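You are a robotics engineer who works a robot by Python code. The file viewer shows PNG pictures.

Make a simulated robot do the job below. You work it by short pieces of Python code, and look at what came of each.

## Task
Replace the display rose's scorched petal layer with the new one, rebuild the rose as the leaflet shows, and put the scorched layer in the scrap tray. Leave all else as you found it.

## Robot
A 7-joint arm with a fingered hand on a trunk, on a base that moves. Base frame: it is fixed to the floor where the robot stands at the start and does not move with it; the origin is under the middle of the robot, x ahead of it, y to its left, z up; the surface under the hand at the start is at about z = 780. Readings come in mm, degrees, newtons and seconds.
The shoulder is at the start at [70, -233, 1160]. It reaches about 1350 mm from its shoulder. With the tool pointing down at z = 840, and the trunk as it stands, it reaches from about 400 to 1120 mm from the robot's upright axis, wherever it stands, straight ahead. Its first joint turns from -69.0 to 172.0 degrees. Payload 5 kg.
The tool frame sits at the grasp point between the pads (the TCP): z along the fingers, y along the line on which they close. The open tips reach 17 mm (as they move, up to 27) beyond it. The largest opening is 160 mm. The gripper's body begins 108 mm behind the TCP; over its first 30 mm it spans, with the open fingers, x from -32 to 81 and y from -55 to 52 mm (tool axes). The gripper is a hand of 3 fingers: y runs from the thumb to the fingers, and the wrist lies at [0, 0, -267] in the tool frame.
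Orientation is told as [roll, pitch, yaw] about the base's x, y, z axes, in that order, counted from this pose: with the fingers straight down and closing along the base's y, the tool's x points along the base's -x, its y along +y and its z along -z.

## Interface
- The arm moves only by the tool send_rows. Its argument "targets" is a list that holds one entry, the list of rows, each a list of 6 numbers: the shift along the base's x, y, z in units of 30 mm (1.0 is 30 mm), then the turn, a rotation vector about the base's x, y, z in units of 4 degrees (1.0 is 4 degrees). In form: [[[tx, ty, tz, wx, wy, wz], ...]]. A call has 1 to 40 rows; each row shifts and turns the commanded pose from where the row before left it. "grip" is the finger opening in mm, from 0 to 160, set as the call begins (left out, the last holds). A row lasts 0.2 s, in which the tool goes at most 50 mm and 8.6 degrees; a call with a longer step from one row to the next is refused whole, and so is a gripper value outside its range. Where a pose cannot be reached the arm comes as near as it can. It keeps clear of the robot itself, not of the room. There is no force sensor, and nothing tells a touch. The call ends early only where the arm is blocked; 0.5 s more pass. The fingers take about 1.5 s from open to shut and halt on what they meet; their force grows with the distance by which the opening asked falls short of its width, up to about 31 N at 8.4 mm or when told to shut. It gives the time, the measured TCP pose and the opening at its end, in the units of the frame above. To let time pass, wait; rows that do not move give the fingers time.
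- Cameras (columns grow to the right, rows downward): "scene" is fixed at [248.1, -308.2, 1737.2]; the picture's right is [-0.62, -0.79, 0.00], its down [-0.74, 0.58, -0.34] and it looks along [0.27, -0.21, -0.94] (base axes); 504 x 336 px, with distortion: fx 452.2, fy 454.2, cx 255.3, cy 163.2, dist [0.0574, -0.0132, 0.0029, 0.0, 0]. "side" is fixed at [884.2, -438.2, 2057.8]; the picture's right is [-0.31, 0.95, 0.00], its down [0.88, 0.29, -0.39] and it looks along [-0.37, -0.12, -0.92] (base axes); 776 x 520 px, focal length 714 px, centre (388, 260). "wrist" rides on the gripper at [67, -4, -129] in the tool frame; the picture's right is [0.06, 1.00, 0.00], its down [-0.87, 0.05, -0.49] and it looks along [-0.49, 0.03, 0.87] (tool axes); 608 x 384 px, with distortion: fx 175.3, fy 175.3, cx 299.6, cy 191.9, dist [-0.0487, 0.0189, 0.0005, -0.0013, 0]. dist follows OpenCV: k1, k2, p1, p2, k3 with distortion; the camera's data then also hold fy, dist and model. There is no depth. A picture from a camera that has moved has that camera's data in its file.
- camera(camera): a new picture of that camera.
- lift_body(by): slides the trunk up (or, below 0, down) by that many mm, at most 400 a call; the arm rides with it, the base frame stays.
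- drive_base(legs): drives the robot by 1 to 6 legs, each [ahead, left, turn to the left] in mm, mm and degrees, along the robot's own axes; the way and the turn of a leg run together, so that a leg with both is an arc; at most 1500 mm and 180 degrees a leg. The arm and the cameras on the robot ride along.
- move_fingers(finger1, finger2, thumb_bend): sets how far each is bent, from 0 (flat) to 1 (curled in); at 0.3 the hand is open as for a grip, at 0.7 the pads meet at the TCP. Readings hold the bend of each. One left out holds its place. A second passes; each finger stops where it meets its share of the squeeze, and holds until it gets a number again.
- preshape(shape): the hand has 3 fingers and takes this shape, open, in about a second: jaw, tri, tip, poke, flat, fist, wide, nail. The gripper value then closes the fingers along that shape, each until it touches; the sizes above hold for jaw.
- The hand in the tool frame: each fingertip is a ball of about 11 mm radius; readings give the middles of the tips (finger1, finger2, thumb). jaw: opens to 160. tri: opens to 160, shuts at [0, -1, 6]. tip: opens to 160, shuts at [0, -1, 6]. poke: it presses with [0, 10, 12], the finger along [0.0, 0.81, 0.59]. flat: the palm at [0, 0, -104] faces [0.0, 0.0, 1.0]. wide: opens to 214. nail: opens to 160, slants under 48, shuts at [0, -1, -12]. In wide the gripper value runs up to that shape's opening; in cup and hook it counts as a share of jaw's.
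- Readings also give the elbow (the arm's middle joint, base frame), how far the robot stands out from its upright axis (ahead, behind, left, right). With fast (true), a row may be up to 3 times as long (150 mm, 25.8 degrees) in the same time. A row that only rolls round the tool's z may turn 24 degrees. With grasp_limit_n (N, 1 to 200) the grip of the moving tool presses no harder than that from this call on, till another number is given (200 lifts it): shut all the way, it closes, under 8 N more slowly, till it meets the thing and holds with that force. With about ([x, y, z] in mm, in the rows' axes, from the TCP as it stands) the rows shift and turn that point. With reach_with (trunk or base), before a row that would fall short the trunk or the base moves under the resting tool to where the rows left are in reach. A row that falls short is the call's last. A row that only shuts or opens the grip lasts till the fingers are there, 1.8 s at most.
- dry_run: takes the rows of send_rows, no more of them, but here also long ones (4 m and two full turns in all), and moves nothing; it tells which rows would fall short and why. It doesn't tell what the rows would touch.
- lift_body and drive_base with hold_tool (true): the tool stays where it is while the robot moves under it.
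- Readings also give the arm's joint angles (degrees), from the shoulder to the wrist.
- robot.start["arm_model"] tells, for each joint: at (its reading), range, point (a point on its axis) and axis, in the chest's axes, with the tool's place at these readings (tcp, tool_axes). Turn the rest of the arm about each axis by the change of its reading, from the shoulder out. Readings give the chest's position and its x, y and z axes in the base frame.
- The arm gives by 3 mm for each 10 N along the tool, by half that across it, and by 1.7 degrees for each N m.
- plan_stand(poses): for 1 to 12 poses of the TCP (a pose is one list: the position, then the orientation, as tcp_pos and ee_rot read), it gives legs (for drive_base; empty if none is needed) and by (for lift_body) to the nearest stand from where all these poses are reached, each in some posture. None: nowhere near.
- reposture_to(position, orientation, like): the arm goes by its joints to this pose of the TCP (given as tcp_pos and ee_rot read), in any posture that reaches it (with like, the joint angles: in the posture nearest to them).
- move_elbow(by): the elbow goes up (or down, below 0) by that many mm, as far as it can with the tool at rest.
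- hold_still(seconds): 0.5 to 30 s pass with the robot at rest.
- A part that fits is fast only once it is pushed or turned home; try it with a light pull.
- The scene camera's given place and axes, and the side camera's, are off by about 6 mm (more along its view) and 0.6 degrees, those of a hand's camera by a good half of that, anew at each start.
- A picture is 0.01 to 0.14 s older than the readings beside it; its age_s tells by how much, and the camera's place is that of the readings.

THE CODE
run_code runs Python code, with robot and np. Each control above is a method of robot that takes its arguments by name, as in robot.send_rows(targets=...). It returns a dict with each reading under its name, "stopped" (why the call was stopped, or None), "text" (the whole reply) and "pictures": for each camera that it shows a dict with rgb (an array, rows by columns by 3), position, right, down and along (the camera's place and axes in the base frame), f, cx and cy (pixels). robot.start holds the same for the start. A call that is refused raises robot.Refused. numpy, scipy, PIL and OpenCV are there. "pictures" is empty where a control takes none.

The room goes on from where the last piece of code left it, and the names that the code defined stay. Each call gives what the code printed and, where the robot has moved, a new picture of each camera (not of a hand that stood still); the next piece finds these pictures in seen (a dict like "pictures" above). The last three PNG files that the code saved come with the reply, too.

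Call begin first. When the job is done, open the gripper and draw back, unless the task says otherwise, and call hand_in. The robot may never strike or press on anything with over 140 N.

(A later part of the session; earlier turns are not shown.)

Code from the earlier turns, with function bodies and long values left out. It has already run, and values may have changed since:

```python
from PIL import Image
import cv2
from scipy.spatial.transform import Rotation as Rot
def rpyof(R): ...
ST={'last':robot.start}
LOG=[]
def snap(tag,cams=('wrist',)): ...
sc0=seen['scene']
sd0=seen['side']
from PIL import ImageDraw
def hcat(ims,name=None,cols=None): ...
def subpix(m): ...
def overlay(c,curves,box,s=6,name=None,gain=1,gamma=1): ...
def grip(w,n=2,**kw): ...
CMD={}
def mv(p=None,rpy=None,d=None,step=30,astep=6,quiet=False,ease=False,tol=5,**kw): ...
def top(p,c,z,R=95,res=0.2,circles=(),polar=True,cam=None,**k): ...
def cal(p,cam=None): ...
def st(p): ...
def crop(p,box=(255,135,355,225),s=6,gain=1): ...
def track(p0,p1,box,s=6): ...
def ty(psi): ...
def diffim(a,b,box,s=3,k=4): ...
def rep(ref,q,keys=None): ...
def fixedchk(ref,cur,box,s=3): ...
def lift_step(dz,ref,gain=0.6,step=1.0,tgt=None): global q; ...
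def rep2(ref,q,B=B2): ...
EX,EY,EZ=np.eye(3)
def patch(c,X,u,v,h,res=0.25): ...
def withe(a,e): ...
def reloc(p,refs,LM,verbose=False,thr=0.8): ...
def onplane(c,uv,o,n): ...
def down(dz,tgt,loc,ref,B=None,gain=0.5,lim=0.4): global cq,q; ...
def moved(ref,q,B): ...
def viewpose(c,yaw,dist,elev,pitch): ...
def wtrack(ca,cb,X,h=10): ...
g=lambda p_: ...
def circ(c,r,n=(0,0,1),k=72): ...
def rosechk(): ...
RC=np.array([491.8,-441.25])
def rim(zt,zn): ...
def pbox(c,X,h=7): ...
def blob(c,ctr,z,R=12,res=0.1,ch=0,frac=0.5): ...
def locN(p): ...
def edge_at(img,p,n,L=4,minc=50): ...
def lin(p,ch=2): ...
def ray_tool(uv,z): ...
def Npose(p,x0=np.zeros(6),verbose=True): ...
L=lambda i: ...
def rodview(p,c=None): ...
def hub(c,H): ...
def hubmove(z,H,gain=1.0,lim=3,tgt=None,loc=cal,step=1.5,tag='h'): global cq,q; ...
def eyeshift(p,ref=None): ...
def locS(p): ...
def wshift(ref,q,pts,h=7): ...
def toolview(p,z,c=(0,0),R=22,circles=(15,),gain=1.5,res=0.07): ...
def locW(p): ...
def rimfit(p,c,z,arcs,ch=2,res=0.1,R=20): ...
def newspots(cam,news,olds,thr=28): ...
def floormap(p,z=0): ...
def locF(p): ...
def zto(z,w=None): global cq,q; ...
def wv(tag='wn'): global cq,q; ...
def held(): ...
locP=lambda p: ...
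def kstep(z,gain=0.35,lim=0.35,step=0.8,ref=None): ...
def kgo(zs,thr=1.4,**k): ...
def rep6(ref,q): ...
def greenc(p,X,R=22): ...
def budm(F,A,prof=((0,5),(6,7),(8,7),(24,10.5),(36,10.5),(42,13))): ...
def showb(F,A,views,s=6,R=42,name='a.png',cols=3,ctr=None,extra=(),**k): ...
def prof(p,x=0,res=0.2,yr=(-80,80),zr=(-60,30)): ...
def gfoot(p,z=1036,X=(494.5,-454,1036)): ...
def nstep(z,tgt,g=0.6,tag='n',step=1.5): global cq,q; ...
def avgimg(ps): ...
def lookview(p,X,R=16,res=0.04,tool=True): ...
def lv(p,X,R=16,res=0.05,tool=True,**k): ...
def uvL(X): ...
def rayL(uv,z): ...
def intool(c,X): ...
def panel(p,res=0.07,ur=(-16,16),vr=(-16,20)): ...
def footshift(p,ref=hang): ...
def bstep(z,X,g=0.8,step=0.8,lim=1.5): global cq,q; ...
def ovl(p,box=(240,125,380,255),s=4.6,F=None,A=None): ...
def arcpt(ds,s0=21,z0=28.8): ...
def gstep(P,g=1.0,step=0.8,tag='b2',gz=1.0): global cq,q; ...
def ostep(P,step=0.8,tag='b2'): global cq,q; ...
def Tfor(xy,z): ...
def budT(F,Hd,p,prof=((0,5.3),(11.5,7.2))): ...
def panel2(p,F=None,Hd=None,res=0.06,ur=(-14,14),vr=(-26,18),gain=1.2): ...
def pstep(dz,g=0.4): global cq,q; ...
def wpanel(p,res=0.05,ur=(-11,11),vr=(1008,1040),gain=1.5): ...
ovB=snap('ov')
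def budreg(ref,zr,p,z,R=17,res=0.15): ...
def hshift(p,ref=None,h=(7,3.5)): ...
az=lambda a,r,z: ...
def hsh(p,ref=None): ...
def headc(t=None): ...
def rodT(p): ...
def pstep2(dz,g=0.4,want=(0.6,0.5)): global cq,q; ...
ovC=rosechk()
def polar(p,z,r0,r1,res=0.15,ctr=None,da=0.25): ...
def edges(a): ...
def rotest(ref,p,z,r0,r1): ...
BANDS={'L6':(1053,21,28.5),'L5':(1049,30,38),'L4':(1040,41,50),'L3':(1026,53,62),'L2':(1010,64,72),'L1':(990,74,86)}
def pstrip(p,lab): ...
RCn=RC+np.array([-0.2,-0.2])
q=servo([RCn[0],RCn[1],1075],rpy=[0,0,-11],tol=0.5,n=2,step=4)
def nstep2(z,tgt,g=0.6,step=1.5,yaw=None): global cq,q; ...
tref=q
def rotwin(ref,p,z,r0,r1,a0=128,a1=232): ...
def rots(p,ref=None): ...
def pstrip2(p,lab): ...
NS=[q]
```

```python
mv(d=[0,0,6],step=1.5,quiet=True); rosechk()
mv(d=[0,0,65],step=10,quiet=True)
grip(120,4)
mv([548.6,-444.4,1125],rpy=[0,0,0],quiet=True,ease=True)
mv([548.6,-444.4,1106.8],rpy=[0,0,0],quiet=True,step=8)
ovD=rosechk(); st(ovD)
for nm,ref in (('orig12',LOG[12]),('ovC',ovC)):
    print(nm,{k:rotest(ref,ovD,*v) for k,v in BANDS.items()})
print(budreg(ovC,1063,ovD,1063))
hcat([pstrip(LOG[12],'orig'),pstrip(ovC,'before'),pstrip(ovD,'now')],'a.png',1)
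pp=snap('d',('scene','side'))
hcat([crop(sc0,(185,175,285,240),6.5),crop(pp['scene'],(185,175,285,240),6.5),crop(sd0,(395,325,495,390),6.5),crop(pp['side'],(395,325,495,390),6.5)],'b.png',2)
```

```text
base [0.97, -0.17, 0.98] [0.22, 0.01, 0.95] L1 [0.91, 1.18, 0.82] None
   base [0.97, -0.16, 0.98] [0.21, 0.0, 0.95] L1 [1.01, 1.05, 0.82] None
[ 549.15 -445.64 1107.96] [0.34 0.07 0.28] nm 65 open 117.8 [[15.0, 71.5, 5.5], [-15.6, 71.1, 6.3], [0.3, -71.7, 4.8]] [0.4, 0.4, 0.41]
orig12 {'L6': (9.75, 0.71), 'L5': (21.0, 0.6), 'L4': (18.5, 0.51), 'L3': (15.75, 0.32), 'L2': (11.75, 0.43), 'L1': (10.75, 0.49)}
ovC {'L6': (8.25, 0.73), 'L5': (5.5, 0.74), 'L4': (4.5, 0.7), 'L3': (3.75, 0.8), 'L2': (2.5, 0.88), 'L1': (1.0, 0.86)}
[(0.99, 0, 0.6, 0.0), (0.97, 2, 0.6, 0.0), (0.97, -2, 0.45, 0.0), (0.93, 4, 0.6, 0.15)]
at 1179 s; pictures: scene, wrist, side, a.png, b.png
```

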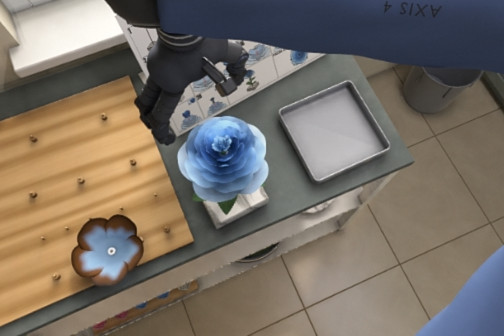

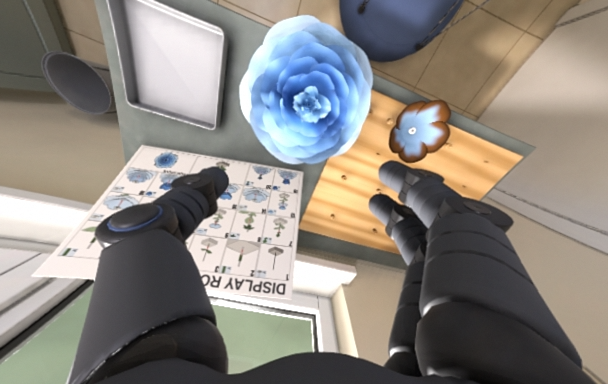

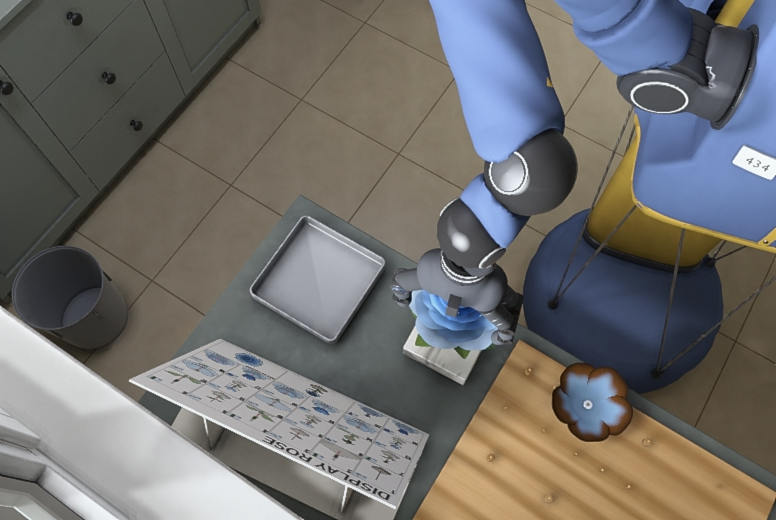

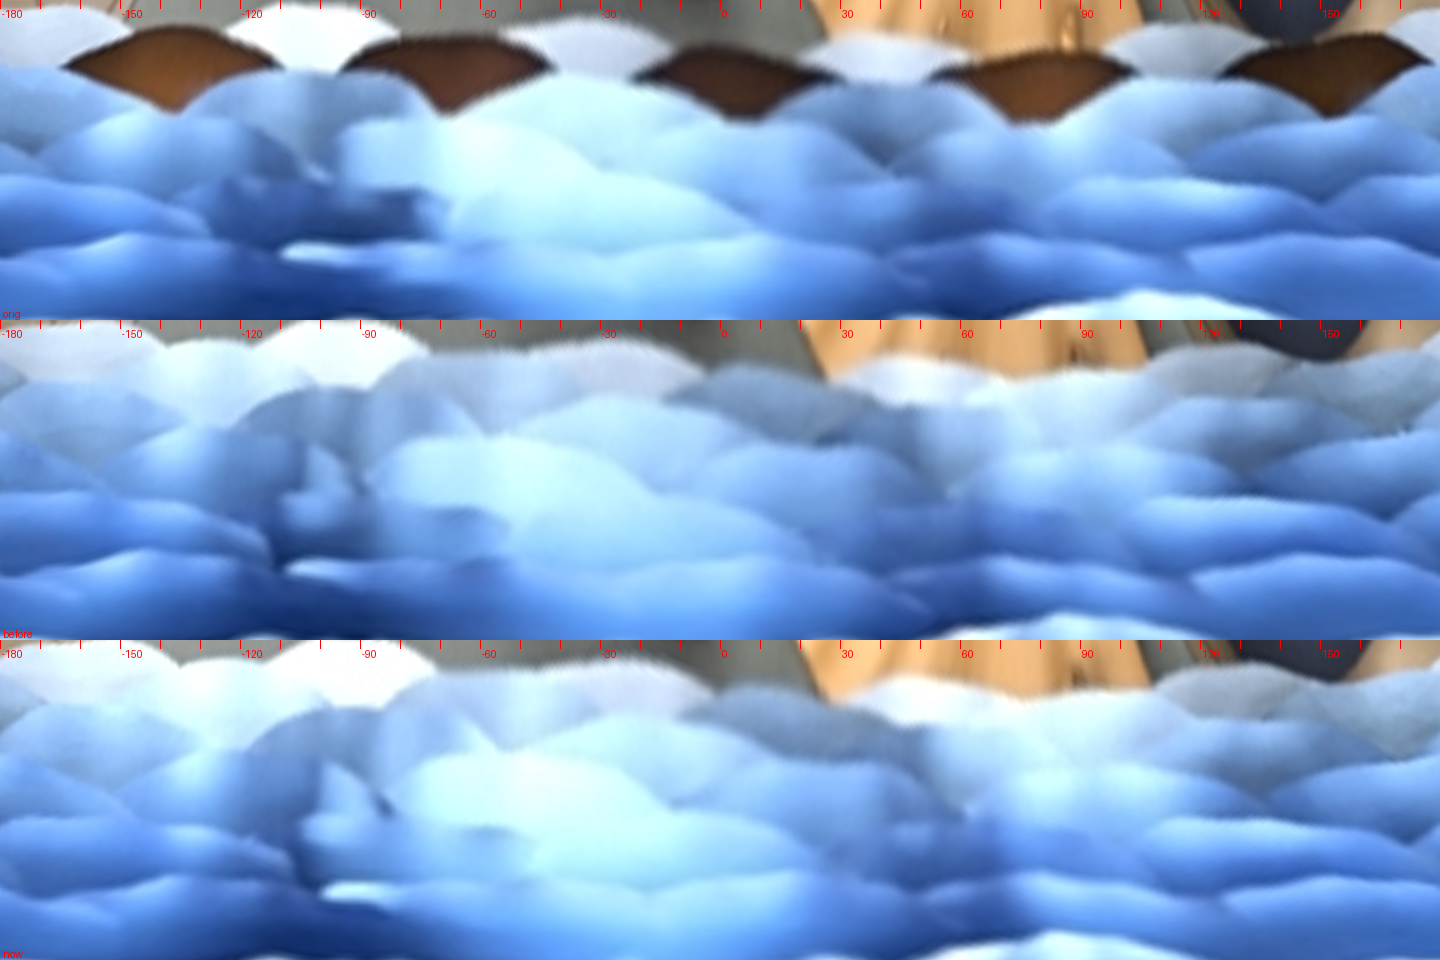

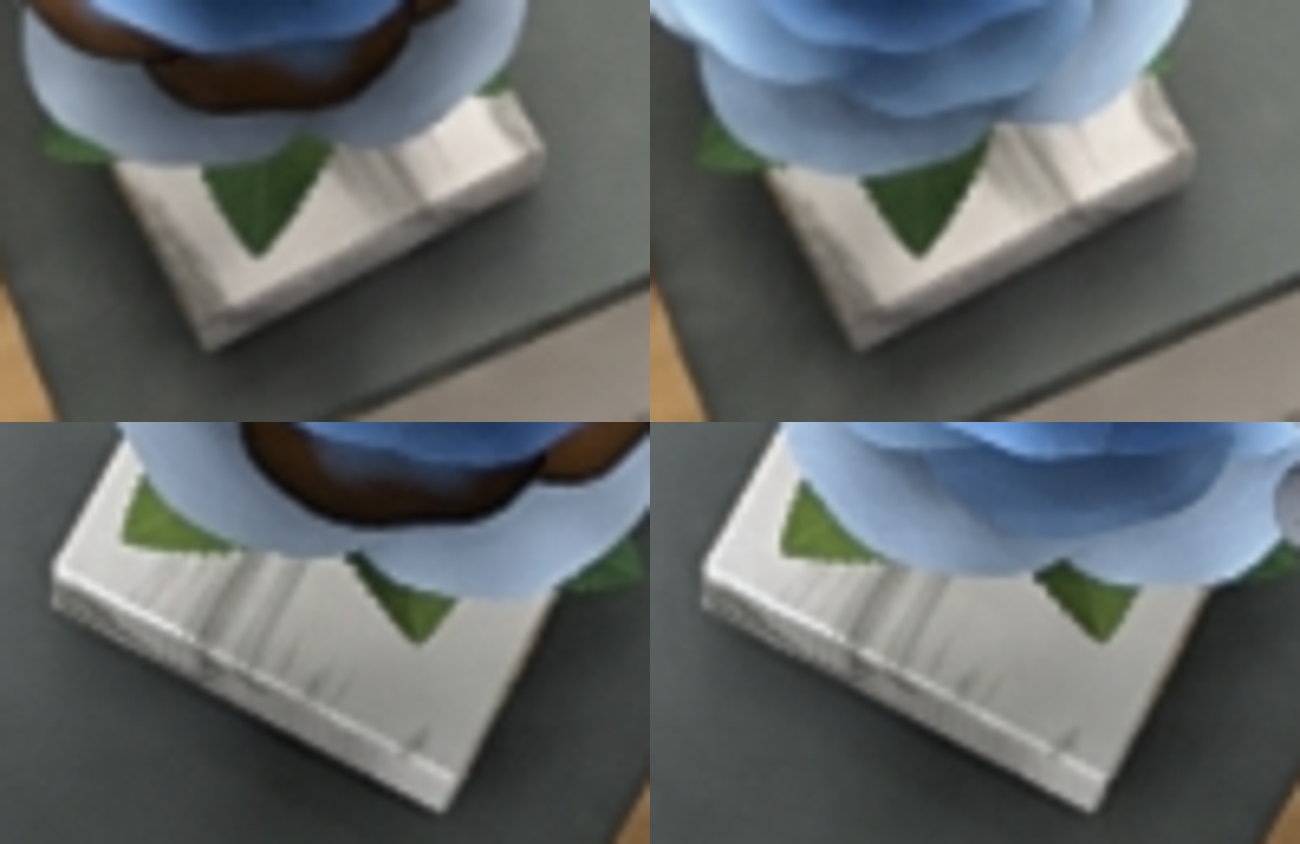

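```python
mv([510,-442,1125],rpy=[0,0,-38.5],quiet=True,ease=True)
r=grip(40,12,grasp_limit_n=3); print(r['opening'],r['fingertips'])
r=grip(47,8); print(r['opening'],r['fingertips'],r['bend'])
RCn=RC+np.array([0.1,-0.2])+0.0*ty(-38.5)
mv([RCn[0],RCn[1],1085],quiet=True,step=12); q=snap('t'); cq=cal(q); NS=[]
for z in (1070,1062,1058,1056):
    NS.append(nstep2(z,RCn,g=0.7,step=3))
t=np.array(ST['last']['fingertips']); W=cq['T']+t@cq['Rt'].T; print(np.hypot(*(W[:,:2]-RCn).T),W[:,2])
def nails(p):
    c=cal(p); t=np.array(p['tips']); out=[]
    for k,(x0,s) in enumerate(((15,-1),(-15,-1),(0,1))):
        out.append([c['T']+c['Rt']@np.array([x0+dx,t[k,1]+s*dy,0]) for dx,dy in ((-7,-2),(-7,8),(7,8),(7,-2),(-7,-2))])
    return out
a_=np.linspace(0,2*np.pi,60)
ring=lambda r,z:(np.c_[RCn[0]+r*np.cos(a_),RCn[1]+r*np.sin(a_),np.full(60,z)],(0,255,0))
overlay(cq,nails(q)+[ring(26,1054)],(235,125,375,255),8,'a.png',gain=1.4)
```

```text
40.1 [[14.7, 29.9, -12.1], [-14.6, 31.1, -12.4], [-0.4, -32.1, -13.0]]
48.0 [[14.5, 33.9, -12.2], [-13.9, 33.7, -10.9], [-0.1, -34.8, -13.2]] [0.62, 0.62, 0.47]
T [ 491.8 -441.2 1069.3] cmd-T [-0.4  0.6  0.2] [  0.1  -0.  -38.4] nm 117 48.3 [[14.5, 33.9, -12.2], [-13.9, 33.7, -10.9], [-0.1, -34.8, -13.2]]
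T [ 492.2 -442.2 1062.1] cmd-T [-0.7  1.4  0.1] [  0.1  -0.1 -38.4] nm 112 48.3 [[14.5, 33.9, -12.2], [-13.9, 33.7, -10.9], [-0.1, -34.8, -13.2]]
T [ 491.7 -441.6 1058.2] cmd-T [-0.4  1.4 -0.1] [  0.1  -0.  -38.4] nm 110 48.3 [[14.5, 33.9, -12.2], [-13.9, 33.7, -10.9], [-0.1, -34.8, -13.2]]
T [ 491.2 -441.5 1056.5] cmd-T [ 0.2  1.4 -0.7] [  0.1  -0.1 -38.4] nm 109 48.3 [[14.5, 33.9, -12.2], [-13.9, 33.7, -10.9], [-0.1, -34.8, -13.2]]
[36.61 35.81 35.3 ] [1068.79 1067.52 1069.66]
at 1194 s; pictures: scene, wrist, side, a.png
```

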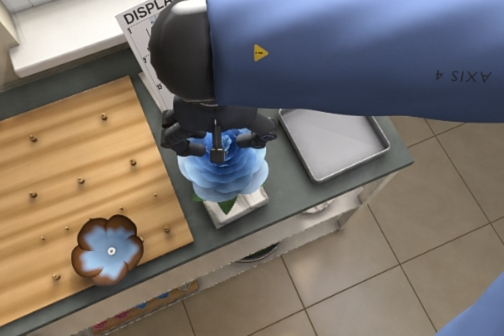

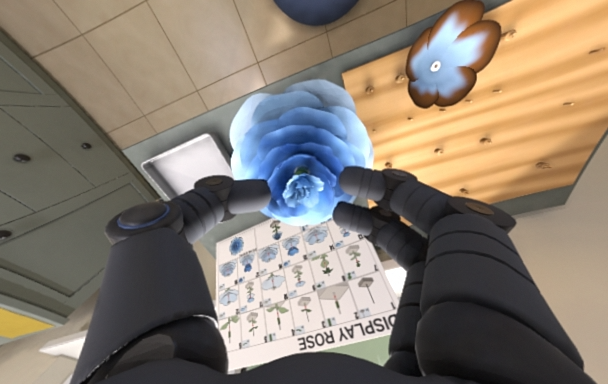

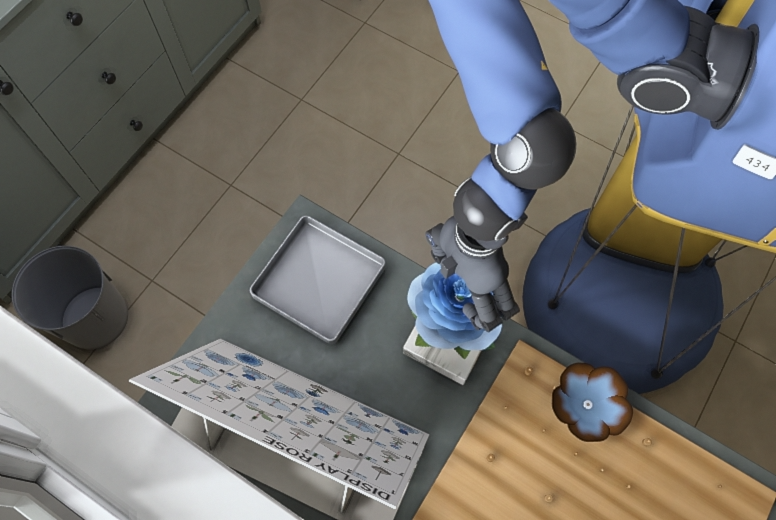

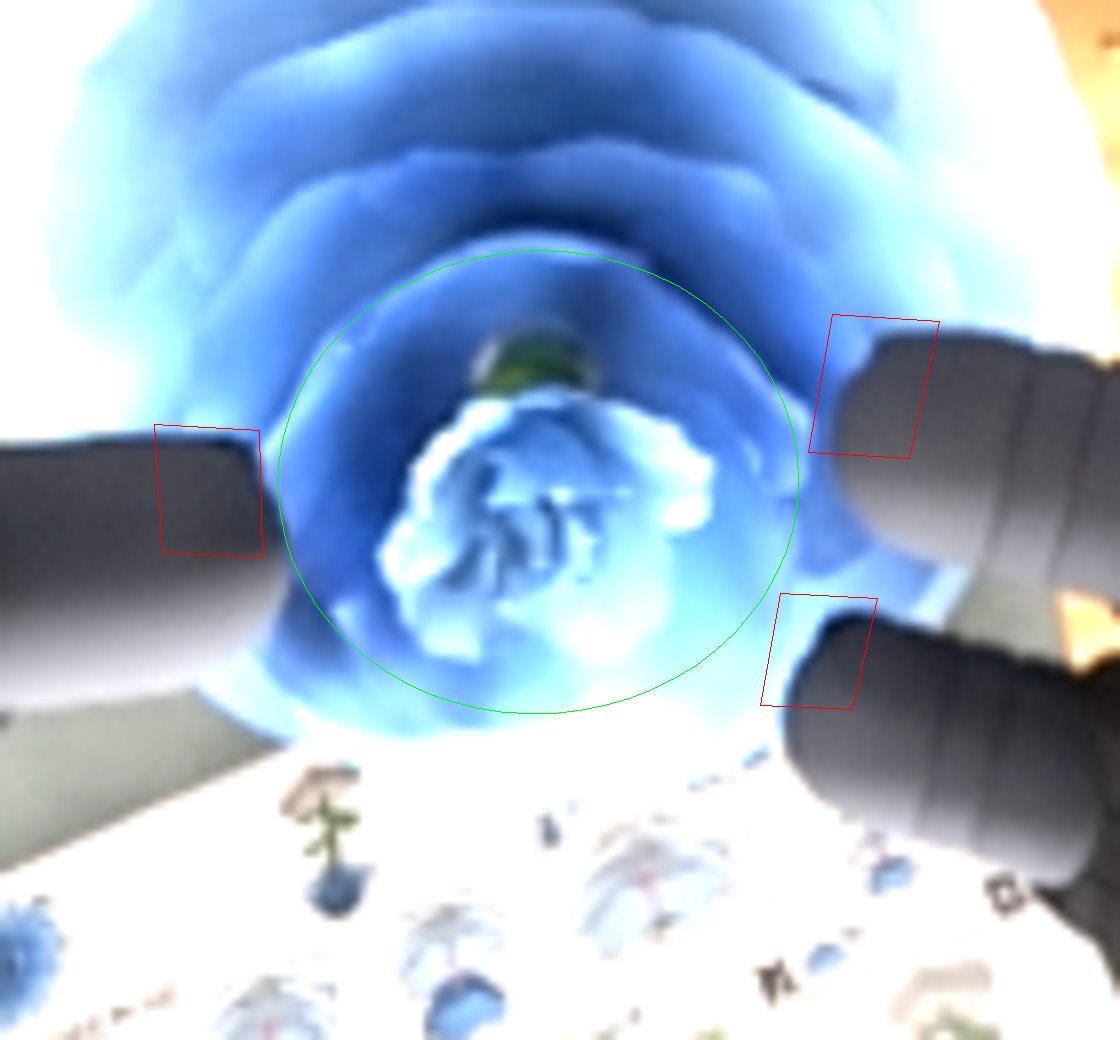

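```python
RCp=RCn-1.3*ty(-38.5); t0=ST['last']['fingertips']; NS=[q]; tref=q
for z in (1055.5,1054,1052.8,1051.8):
    NS.append(nstep2(z,RCp,g=0.7,step=1)); print('   ',{k:rotwin(tref,q,*BANDS[k],a0=95,a1=195) for k in ('L6','L5','L4')})
    if ST['last']['fingertips']!=t0 or CMD['p'][2]-cq['T'][2]<-1.4: break
def pstrip3(p,lab,a0=50):
    a=np.roll(polar(p,1052,17,50,res=0.2),720,1)[:,a0*4:a0*4+800]; a=np.clip(a*1.3,0,255).astype(np.uint8); im=Image.fromarray(a); d=ImageDraw.Draw(im)
    for x in range(a0,a0+200,10): d.line([((x-a0)*4,0),((x-a0)*4,8)],fill=(255,0,0)); d.text(((x-a0)*4+2,8),str(x),fill=(255,0,0))
    for rr in (27,37): d.line([(0,(50-rr)/0.2),(800,(50-rr)/0.2)],fill=(0,255,0))
    d.text((3,im.height-12),lab,fill=(255,0,0)); return im
hcat([pstrip3(p,'%.1f %.1f'%(cal(p)['T'][2],p['rot'][2])) for p in NS],'a.png',1)
```

```text
T [ 491.  -442.4 1055.1] cmd-T [ 0.3  1.6 -0.2] [  0.1  -0.1 -38.4] nm 108 48.3 [[14.5, 33.9, -12.2], [-13.9, 33.7, -10.9], [-0.1, -34.8, -13.2]]
    {'L6': (1.25, 0.93), 'L5': (0.0, 0.92), 'L4': (0.25, 0.94)}
T [ 491.3 -442.4 1054.2] cmd-T [ 0.   1.6 -0.4] [  0.1  -0.  -38.4] nm 108 48.3 [[14.5, 33.9, -12.2], [-13.9, 33.7, -10.9], [-0.1, -34.8, -13.2]]
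    {'L6': (0.75, 0.91), 'L5': (-0.25, 0.85), 'L4': (0.25, 0.9)}
T [ 491.4 -442.9 1053.1] cmd-T [-0.2  2.  -0.7] [  0.1  -0.  -38.4] nm 108 48.3 [[14.5, 33.9, -12.2], [-13.9, 33.7, -10.9], [-0.1, -34.8, -13.2]]
    {'L6': (1.25, 0.92), 'L5': (0.25, 0.87), 'L4': (0.25, 0.89)}
T [ 490.6 -442.4 1051.2] cmd-T [ 0.4  1.9 -0.1] [  0.1  -0.  -38.4] nm 103 48.3 [[14.5, 33.9, -12.2], [-13.9, 33.7, -10.9], [-0.1, -34.8, -13.2]]
    {'L6': (1.0, 0.83), 'L5': (0.5, 0.75), 'L4': (0.5, 0.82)}
at 1197 s; pictures: scene, wrist, side, a.png
```

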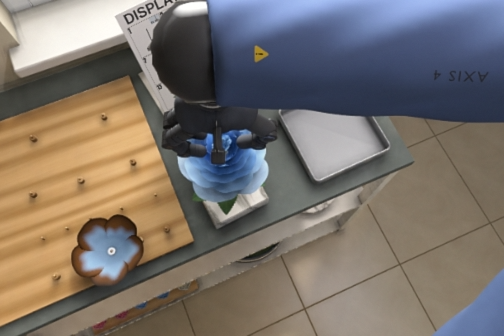

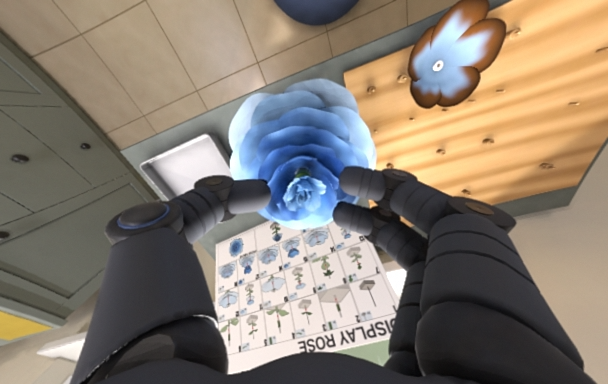

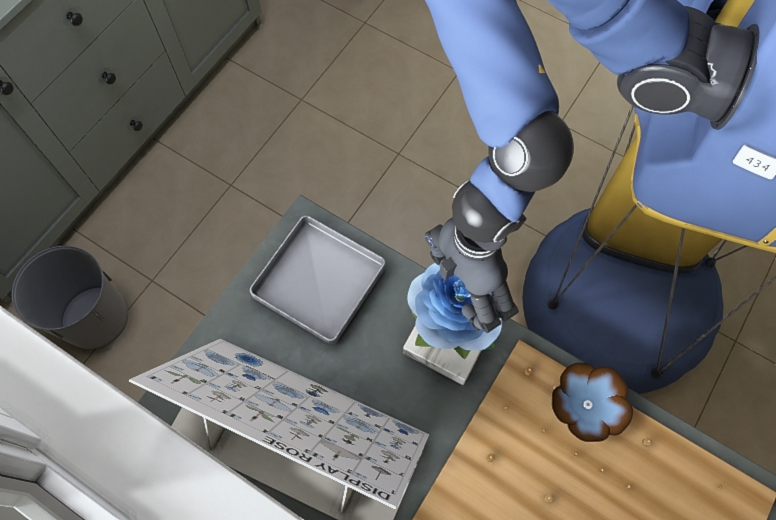

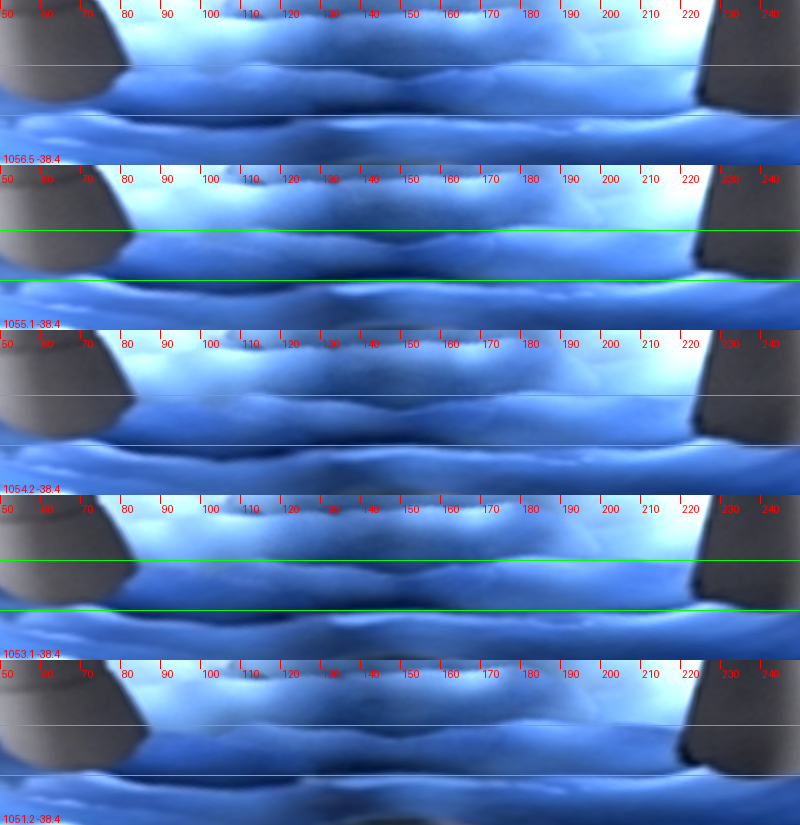

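```python
NS=[q]; tref=q
for w in (43.5,40,36.5,33):
    r=grip(w,8,grasp_limit_n=2); q=snap('t'); cq=cal(q); NS.append(q)
    print(w,r['opening'],r['fingertips'],'T',cq['T'].round(1),(CMD['p']-cq['T']).round(1),{k:rotwin(tref,q,*BANDS[k],a0=95,a1=195) for k in ('L6','L5','L4')})
    if r['opening']>w+2.5: break
rosechk()
hcat([top(p,RC,1052,R=45,res=0.19,circles=(27,),gain=1.3) for p in NS],'a.png',3)
```

```text
43.5 42.5 [[15.4, 33.1, -11.6], [-16.1, 31.4, -11.7], [-0.4, -34.4, -13.2]] T [ 490.5 -442.6 1051.3] [ 0.5  2.  -0.3] {'L6': (-0.25, 0.93), 'L5': (0.0, 0.94), 'L4': (0.25, 0.96)}
40 40.1 [[14.8, 31.1, -10.8], [-14.7, 30.7, -10.9], [0.9, -31.2, -13.5]] T [ 490.6 -442.5 1051.3] [ 0.4  1.9 -0.3] {'L6': (-2.25, 0.69), 'L5': (0.5, 0.73), 'L4': (0.75, 0.8)}
36.5 39.6 [[14.7, 30.6, -12.5], [-14.7, 30.7, -10.9], [-0.3, -31.7, -12.7]] T [ 490.4 -442.7 1051.6] [ 0.6  2.1 -0.5] {'L6': (-1.75, 0.69), 'L5': (0.75, 0.72), 'L4': (0.75, 0.83)}
   base [1.1, -0.16, 0.97] [0.21, 0.02, 0.95] L1 [1.07, 1.12, 0.82] None
at 1203 s; pictures: scene, wrist, side, a.png
```

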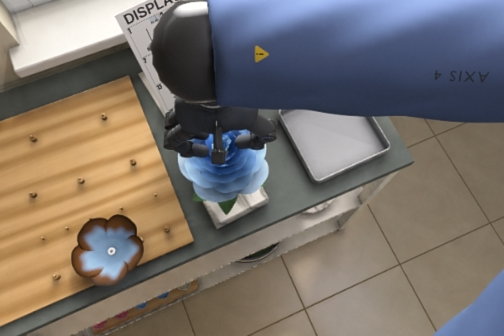

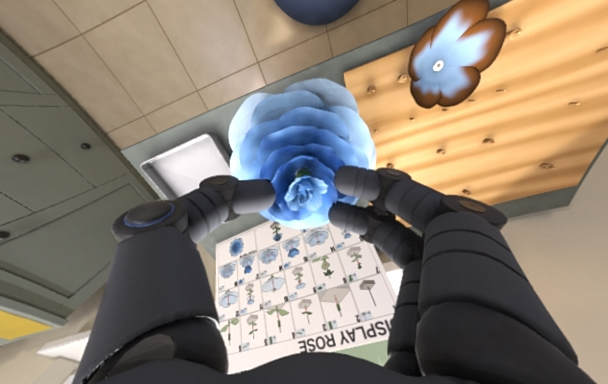

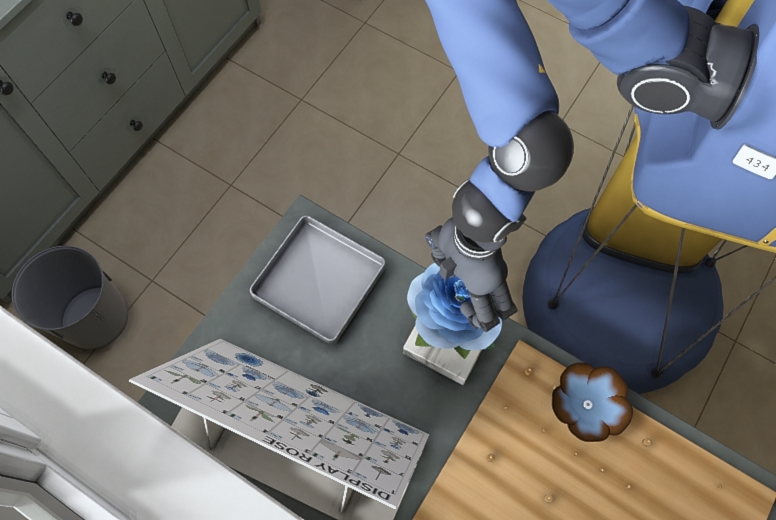

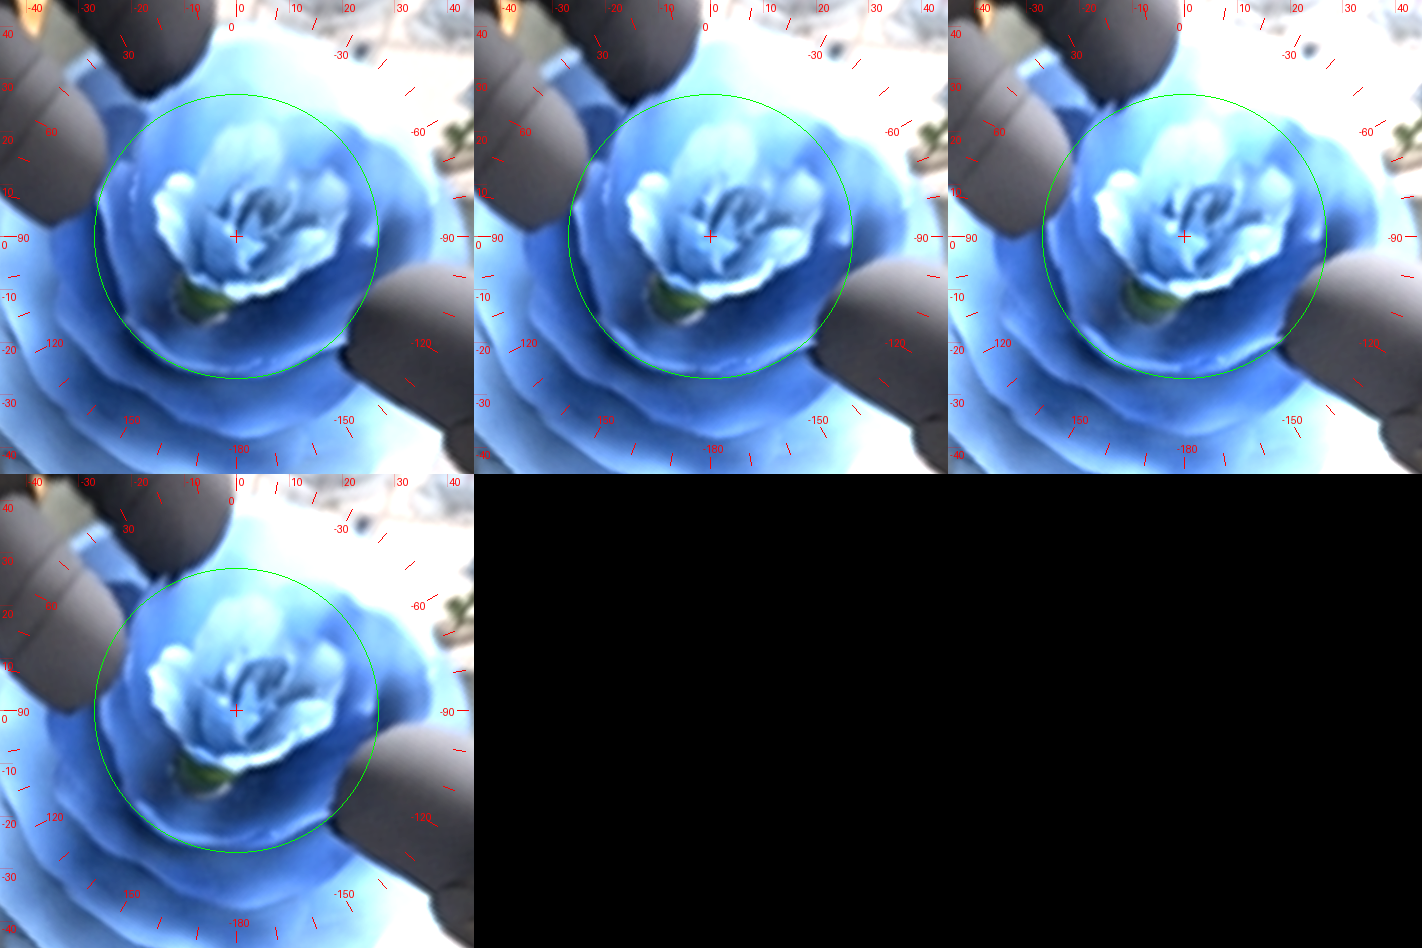

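```python
BP={'bud':np.array([RCn[0],RCn[1],1062.]),'L4':az(140,46,1041),'L3':az(140,58,1027),'foot':az(141,5,1034)}
def bsh(p,ref=None):
    a,b=cal(tref if ref is None else ref),cal(p); out={}
    for (k,X),hh in zip(BP.items(),(9,11,13,5)):
        t=patch(a,X,EX,EY,hh+5)[20:-20,20:-20]; s=patch(b,X,EX,EY,hh+5); r=subpix(cv2.matchTemplate(s,t,cv2.TM_CCOEFF_NORMED))
        out[k]=None if r is None else [round(float((r[0]-20)*.25),2),round(float((20-r[1])*.25),2),round(float(r[2]),2)]
    return out
for p in NS: print(bsh(p))
NS=[q]
for i in range(2):
    s=np.array(bsh(q)['bud'][:2])
    if np.linalg.norm(s)<0.35: break
    mv(d=[-s[0],-s[1],0],step=0.5,quiet=True); q=rosechk(); cq=cal(q); r=ST['last']; NS.append(q)
    print(r['opening'],r['fingertips'],'T',cq['T'].round(1),(CMD['p']-cq['T']).round(1),bsh(q))
hcat([top(p,RC,1052,R=45,res=0.19,circles=(27,),gain=1.3) for p in NS],'a.png',3)
```

```text
{'bud': [-0.0, -0.0, 1.0], 'L4': [-0.0, -0.0, 1.0], 'L3': [-0.0, -0.0, 1.0], 'foot': [-0.0, -0.0, 1.0]}
{'bud': [0.11, 0.1, 0.96], 'L4': [0.03, -0.01, 0.99], 'L3': [-0.02, 0.02, 0.99], 'foot': [0.08, -0.12, 0.98]}
{'bud': [0.3, 0.72, 0.93], 'L4': [0.26, 0.46, 0.98], 'L3': [-0.43, -0.29, 0.98], 'foot': [0.33, -0.05, 0.88]}
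{'bud': [0.5, 0.62, 0.9], 'L4': [0.27, 0.44, 0.97], 'L3': [-0.4, -0.33, 0.98], 'foot': [0.2, 0.05, 0.94]}
   base [1.09, -0.16, 0.97] [0.21, 0.02, 0.95] L1 [1.1, 1.13, 0.82] None
39.6 [[14.7, 30.6, -12.5], [-14.7, 30.7, -10.9], [-0.3, -31.7, -12.7]] T [ 490.4 -442.7 1051.6] [ 0.1  1.5 -0.5] {'bud': [0.39, 0.64, 0.9], 'L4': [0.07, 0.19, 0.97], 'L3': [-0.41, -0.31, 0.98], 'foot': [0.2, 0.03, 0.93]}
   base [1.09, -0.16, 0.97] [0.21, 0.02, 0.95] L1 [1.1, 1.13, 0.82] None
39.6 [[14.7, 30.6, -12.5], [-14.7, 30.7, -10.9], [-0.3, -31.7, -12.7]] T [ 490.4 -442.7 1051.6] [-0.3  0.9 -0.5] {'bud': [0.4, 0.63, 0.9], 'L4': [0.24, 0.46, 0.97], 'L3': [-0.41, -0.3, 0.98], 'foot': [0.2, 0.04, 0.93]}
at 1204 s; pictures: scene, wrist, side, a.png
```

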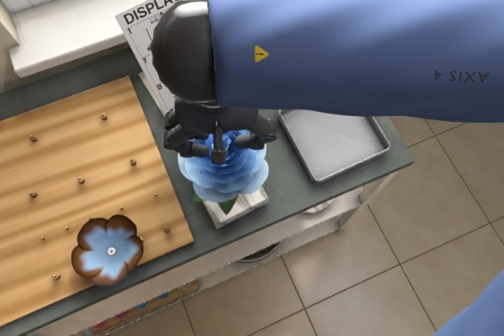

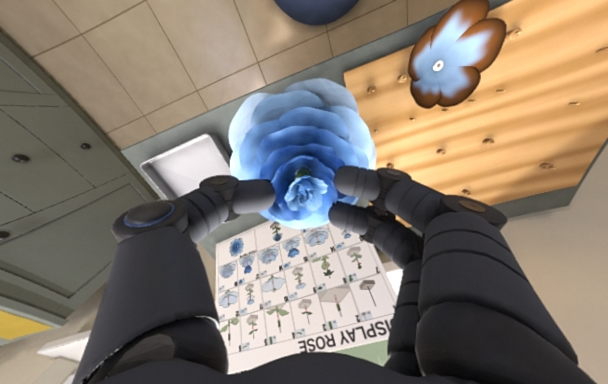

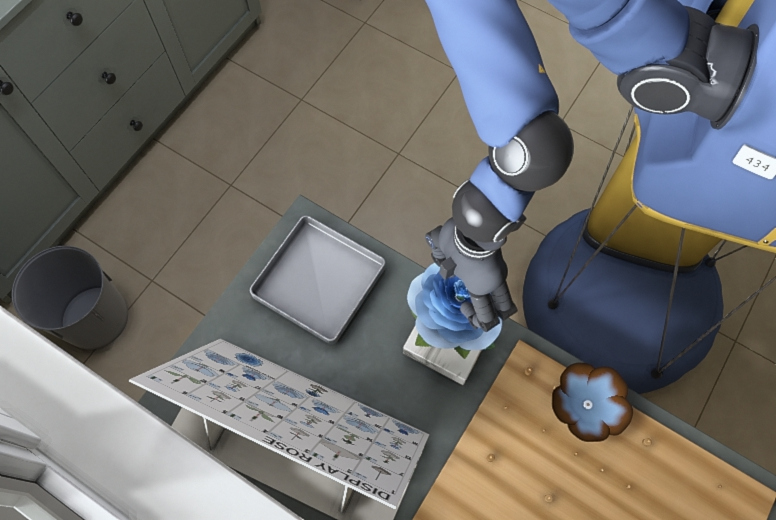

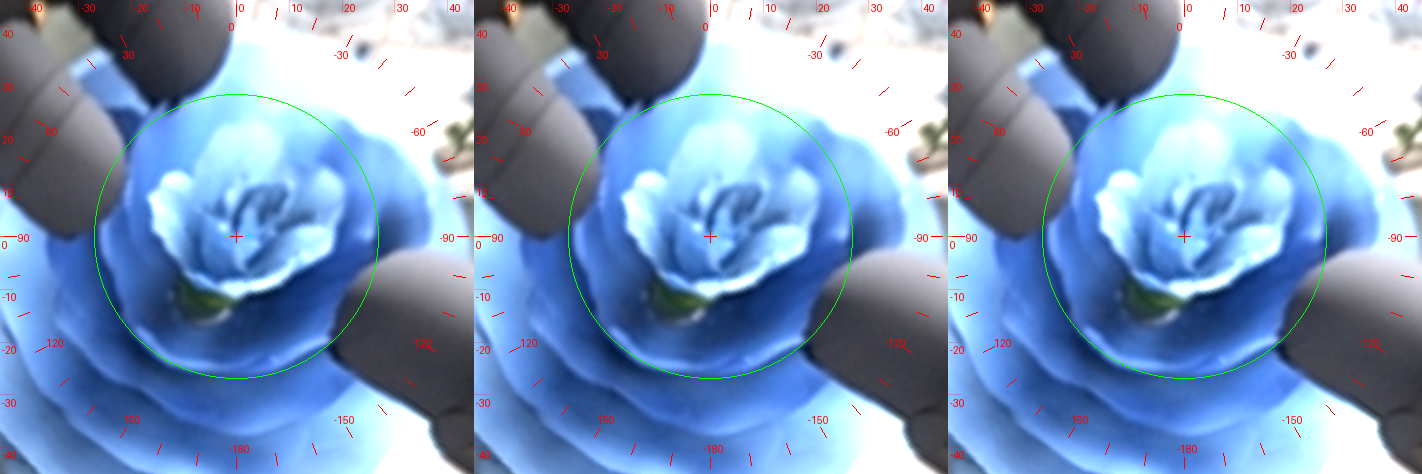

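```python
pv=q; o=cq['T'][:2]-RCn; a=np.radians(11.5); dxy=np.array([[np.cos(a),-np.sin(a)],[np.sin(a),np.cos(a)]])@o-o
mv(d=[0,0,0.7],quiet=True); q=snap('t'); cq=cal(q); print(ST['last']['opening'],cq['T'].round(1),(CMD['p']-cq['T']).round(1),bsh(q))
mv(d=[dxy[0],dxy[1],0],rpy=Rot.from_euler('z',11.5,degrees=True).as_matrix()@CMD['R'],astep=6,quiet=True); q=rosechk(); cq=cal(q); r=ST['last']
print(r['opening'],r['fingertips'],'T',cq['T'].round(1),rpyof(cq['Rt']).round(1),(CMD['p']-cq['T']).round(1),{k:rotwin(pv,q,*BANDS[k],a0=100,a1=195) for k in ('L6','L5','L4','L3')})
hcat([top(p,RC,1052,R=45,res=0.13,circles=(27,),gain=1.3) for p in (pv,q)],'a.png',2)
```

```text
39.6 [ 490.2 -442.6 1052. ] [-0.1  0.8 -0.2] {'bud': [0.47, 0.82, 0.93], 'L4': [0.01, 0.18, 0.98], 'L3': [-0.29, -0.22, 0.98], 'foot': [0.29, -0.21, 0.9]}
   base [1.31, -0.22, 0.96] [0.2, 0.02, 0.95] L1 [1.22, 1.32, 0.81] None
39.5 [[14.7, 30.6, -12.5], [-14.7, 30.7, -10.9], [-0.3, -31.7, -12.7]] T [ 490.  -443.3 1053. ] [  0.2   0.1 -26.8] [ 0.4  1.2 -1.2] {'L6': (11.25, 0.66), 'L5': (7.0, 0.53), 'L4': (-2.25, 0.4), 'L3': (1.5, 0.49)}
at 1205 s; pictures: scene, wrist, side, a.png
```

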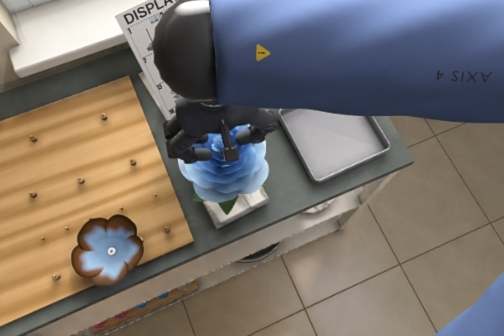

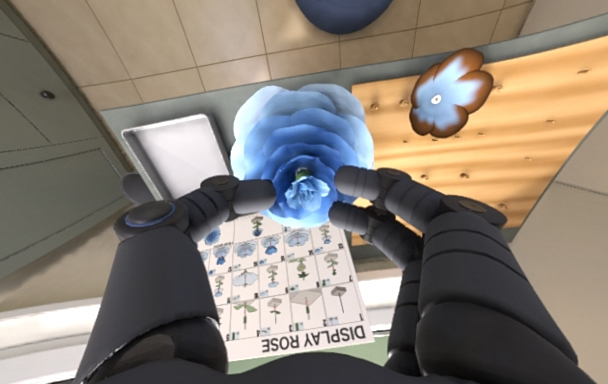

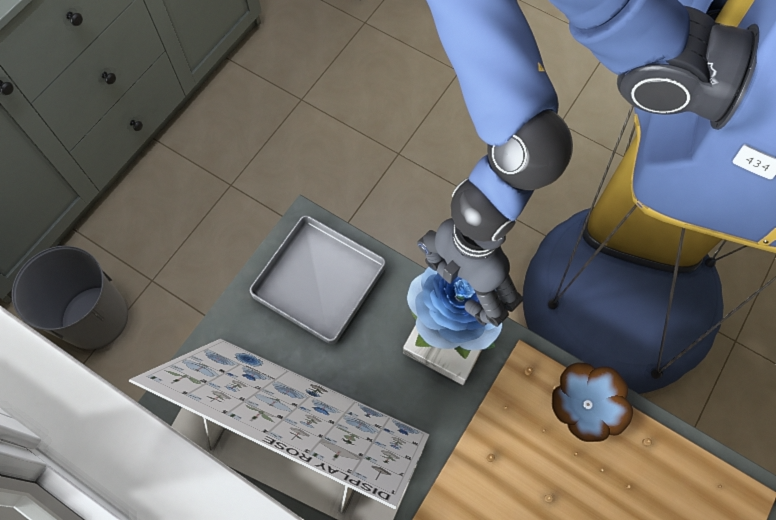

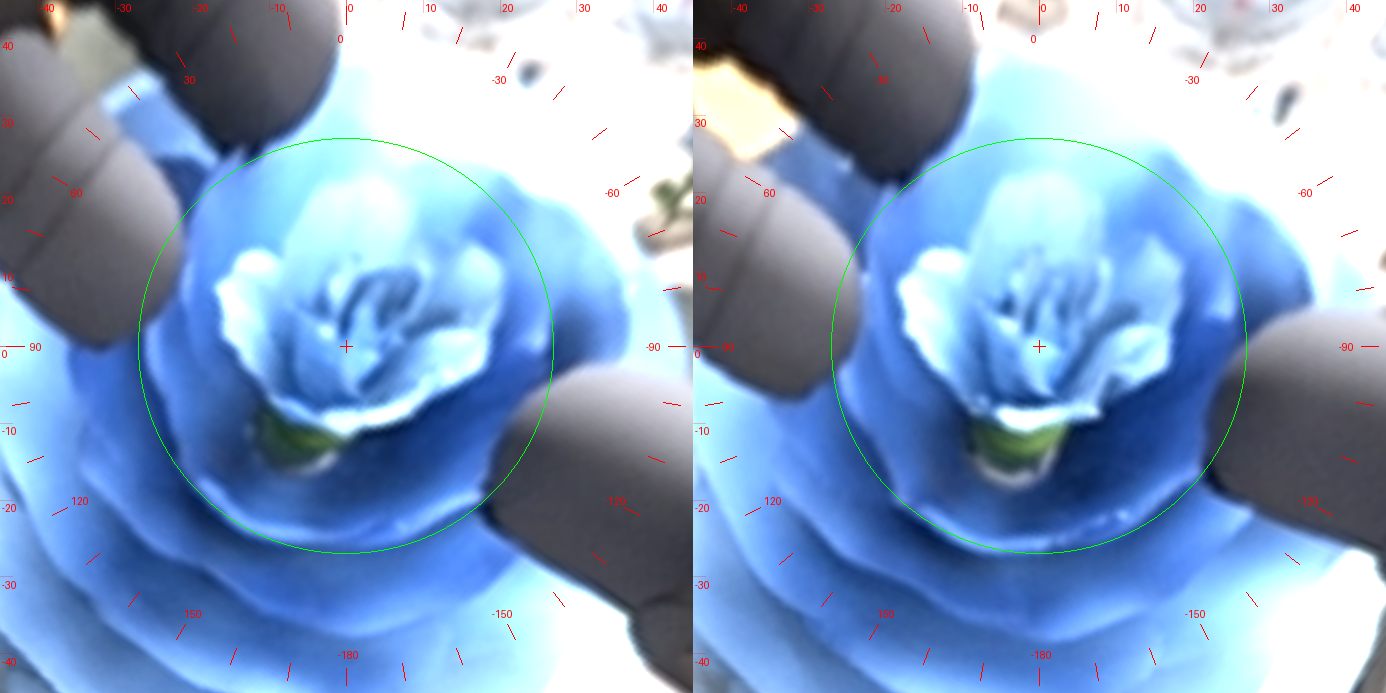

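```python
for w in (43,46.5): r=grip(w,5); print(r['opening'],r['fingertips'])
mv(d=[0,0,8],step=2,quiet=True); mv(d=[0,0,62],step=10,quiet=True)
grip(120,4)
mv([548.6,-444.4,1125],rpy=[0,0,0],quiet=True,ease=True)
mv([548.6,-444.4,1106.8],rpy=[0,0,0],quiet=True,step=8)
ovE=rosechk(); st(ovE)
for nm,ref in (('orig12',LOG[12]),('ovD',ovD),('ovB',ovB)):
    print(nm,{k:rotest(ref,ovE,*v) for k,v in BANDS.items()})
print(budreg(ovC,1063,ovE,1063))
hcat([pstrip(LOG[12],'orig'),pstrip(ovD,'before'),pstrip(ovE,'now')],'a.png',1)
```

```text
41.5 [[15.4, 31.6, -11.4], [-14.5, 32.0, -12.1], [0.0, -32.7, -13.1]]
47.7 [[14.5, 33.9, -11.8], [-15.2, 33.9, -11.7], [-0.4, -34.7, -13.5]]
   base [1.24, -0.23, 0.97] [0.2, 0.02, 0.94] L1 [1.27, 1.3, 0.8] None
[ 548.41 -445.64 1106.66] [ 0.22  0.21 -0.04] nm 68 open 117.4 [[14.1, 71.1, 5.3], [-14.5, 70.0, 6.0], [0.2, -72.6, 4.7]] [0.4, 0.4, 0.41]
orig12 {'L6': (19.75, 0.52), 'L5': (22.5, 0.55), 'L4': (20.0, 0.53), 'L3': (17.0, 0.29), 'L2': (12.75, 0.42), 'L1': (11.5, 0.48)}
ovD {'L6': (10.0, 0.75), 'L5': (1.5, 0.77), 'L4': (1.25, 0.82), 'L3': (1.0, 0.88), 'L2': (0.75, 0.94), 'L1': (0.25, 0.95)}
ovB {'L6': (20.25, 0.54), 'L5': (14.25, 0.62), 'L4': (14.5, 0.65), 'L3': (13.0, 0.61), 'L2': (9.5, 0.74), 'L1': (8.75, 0.63)}
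[(0.97, 0, 0.9, 0.9), (0.96, 2, 0.9, 0.9), (0.95, -2, 0.9, 0.9), (0.91, 4, 0.9, 1.05)]
at 1216 s; pictures: scene, wrist, side, a.png
```

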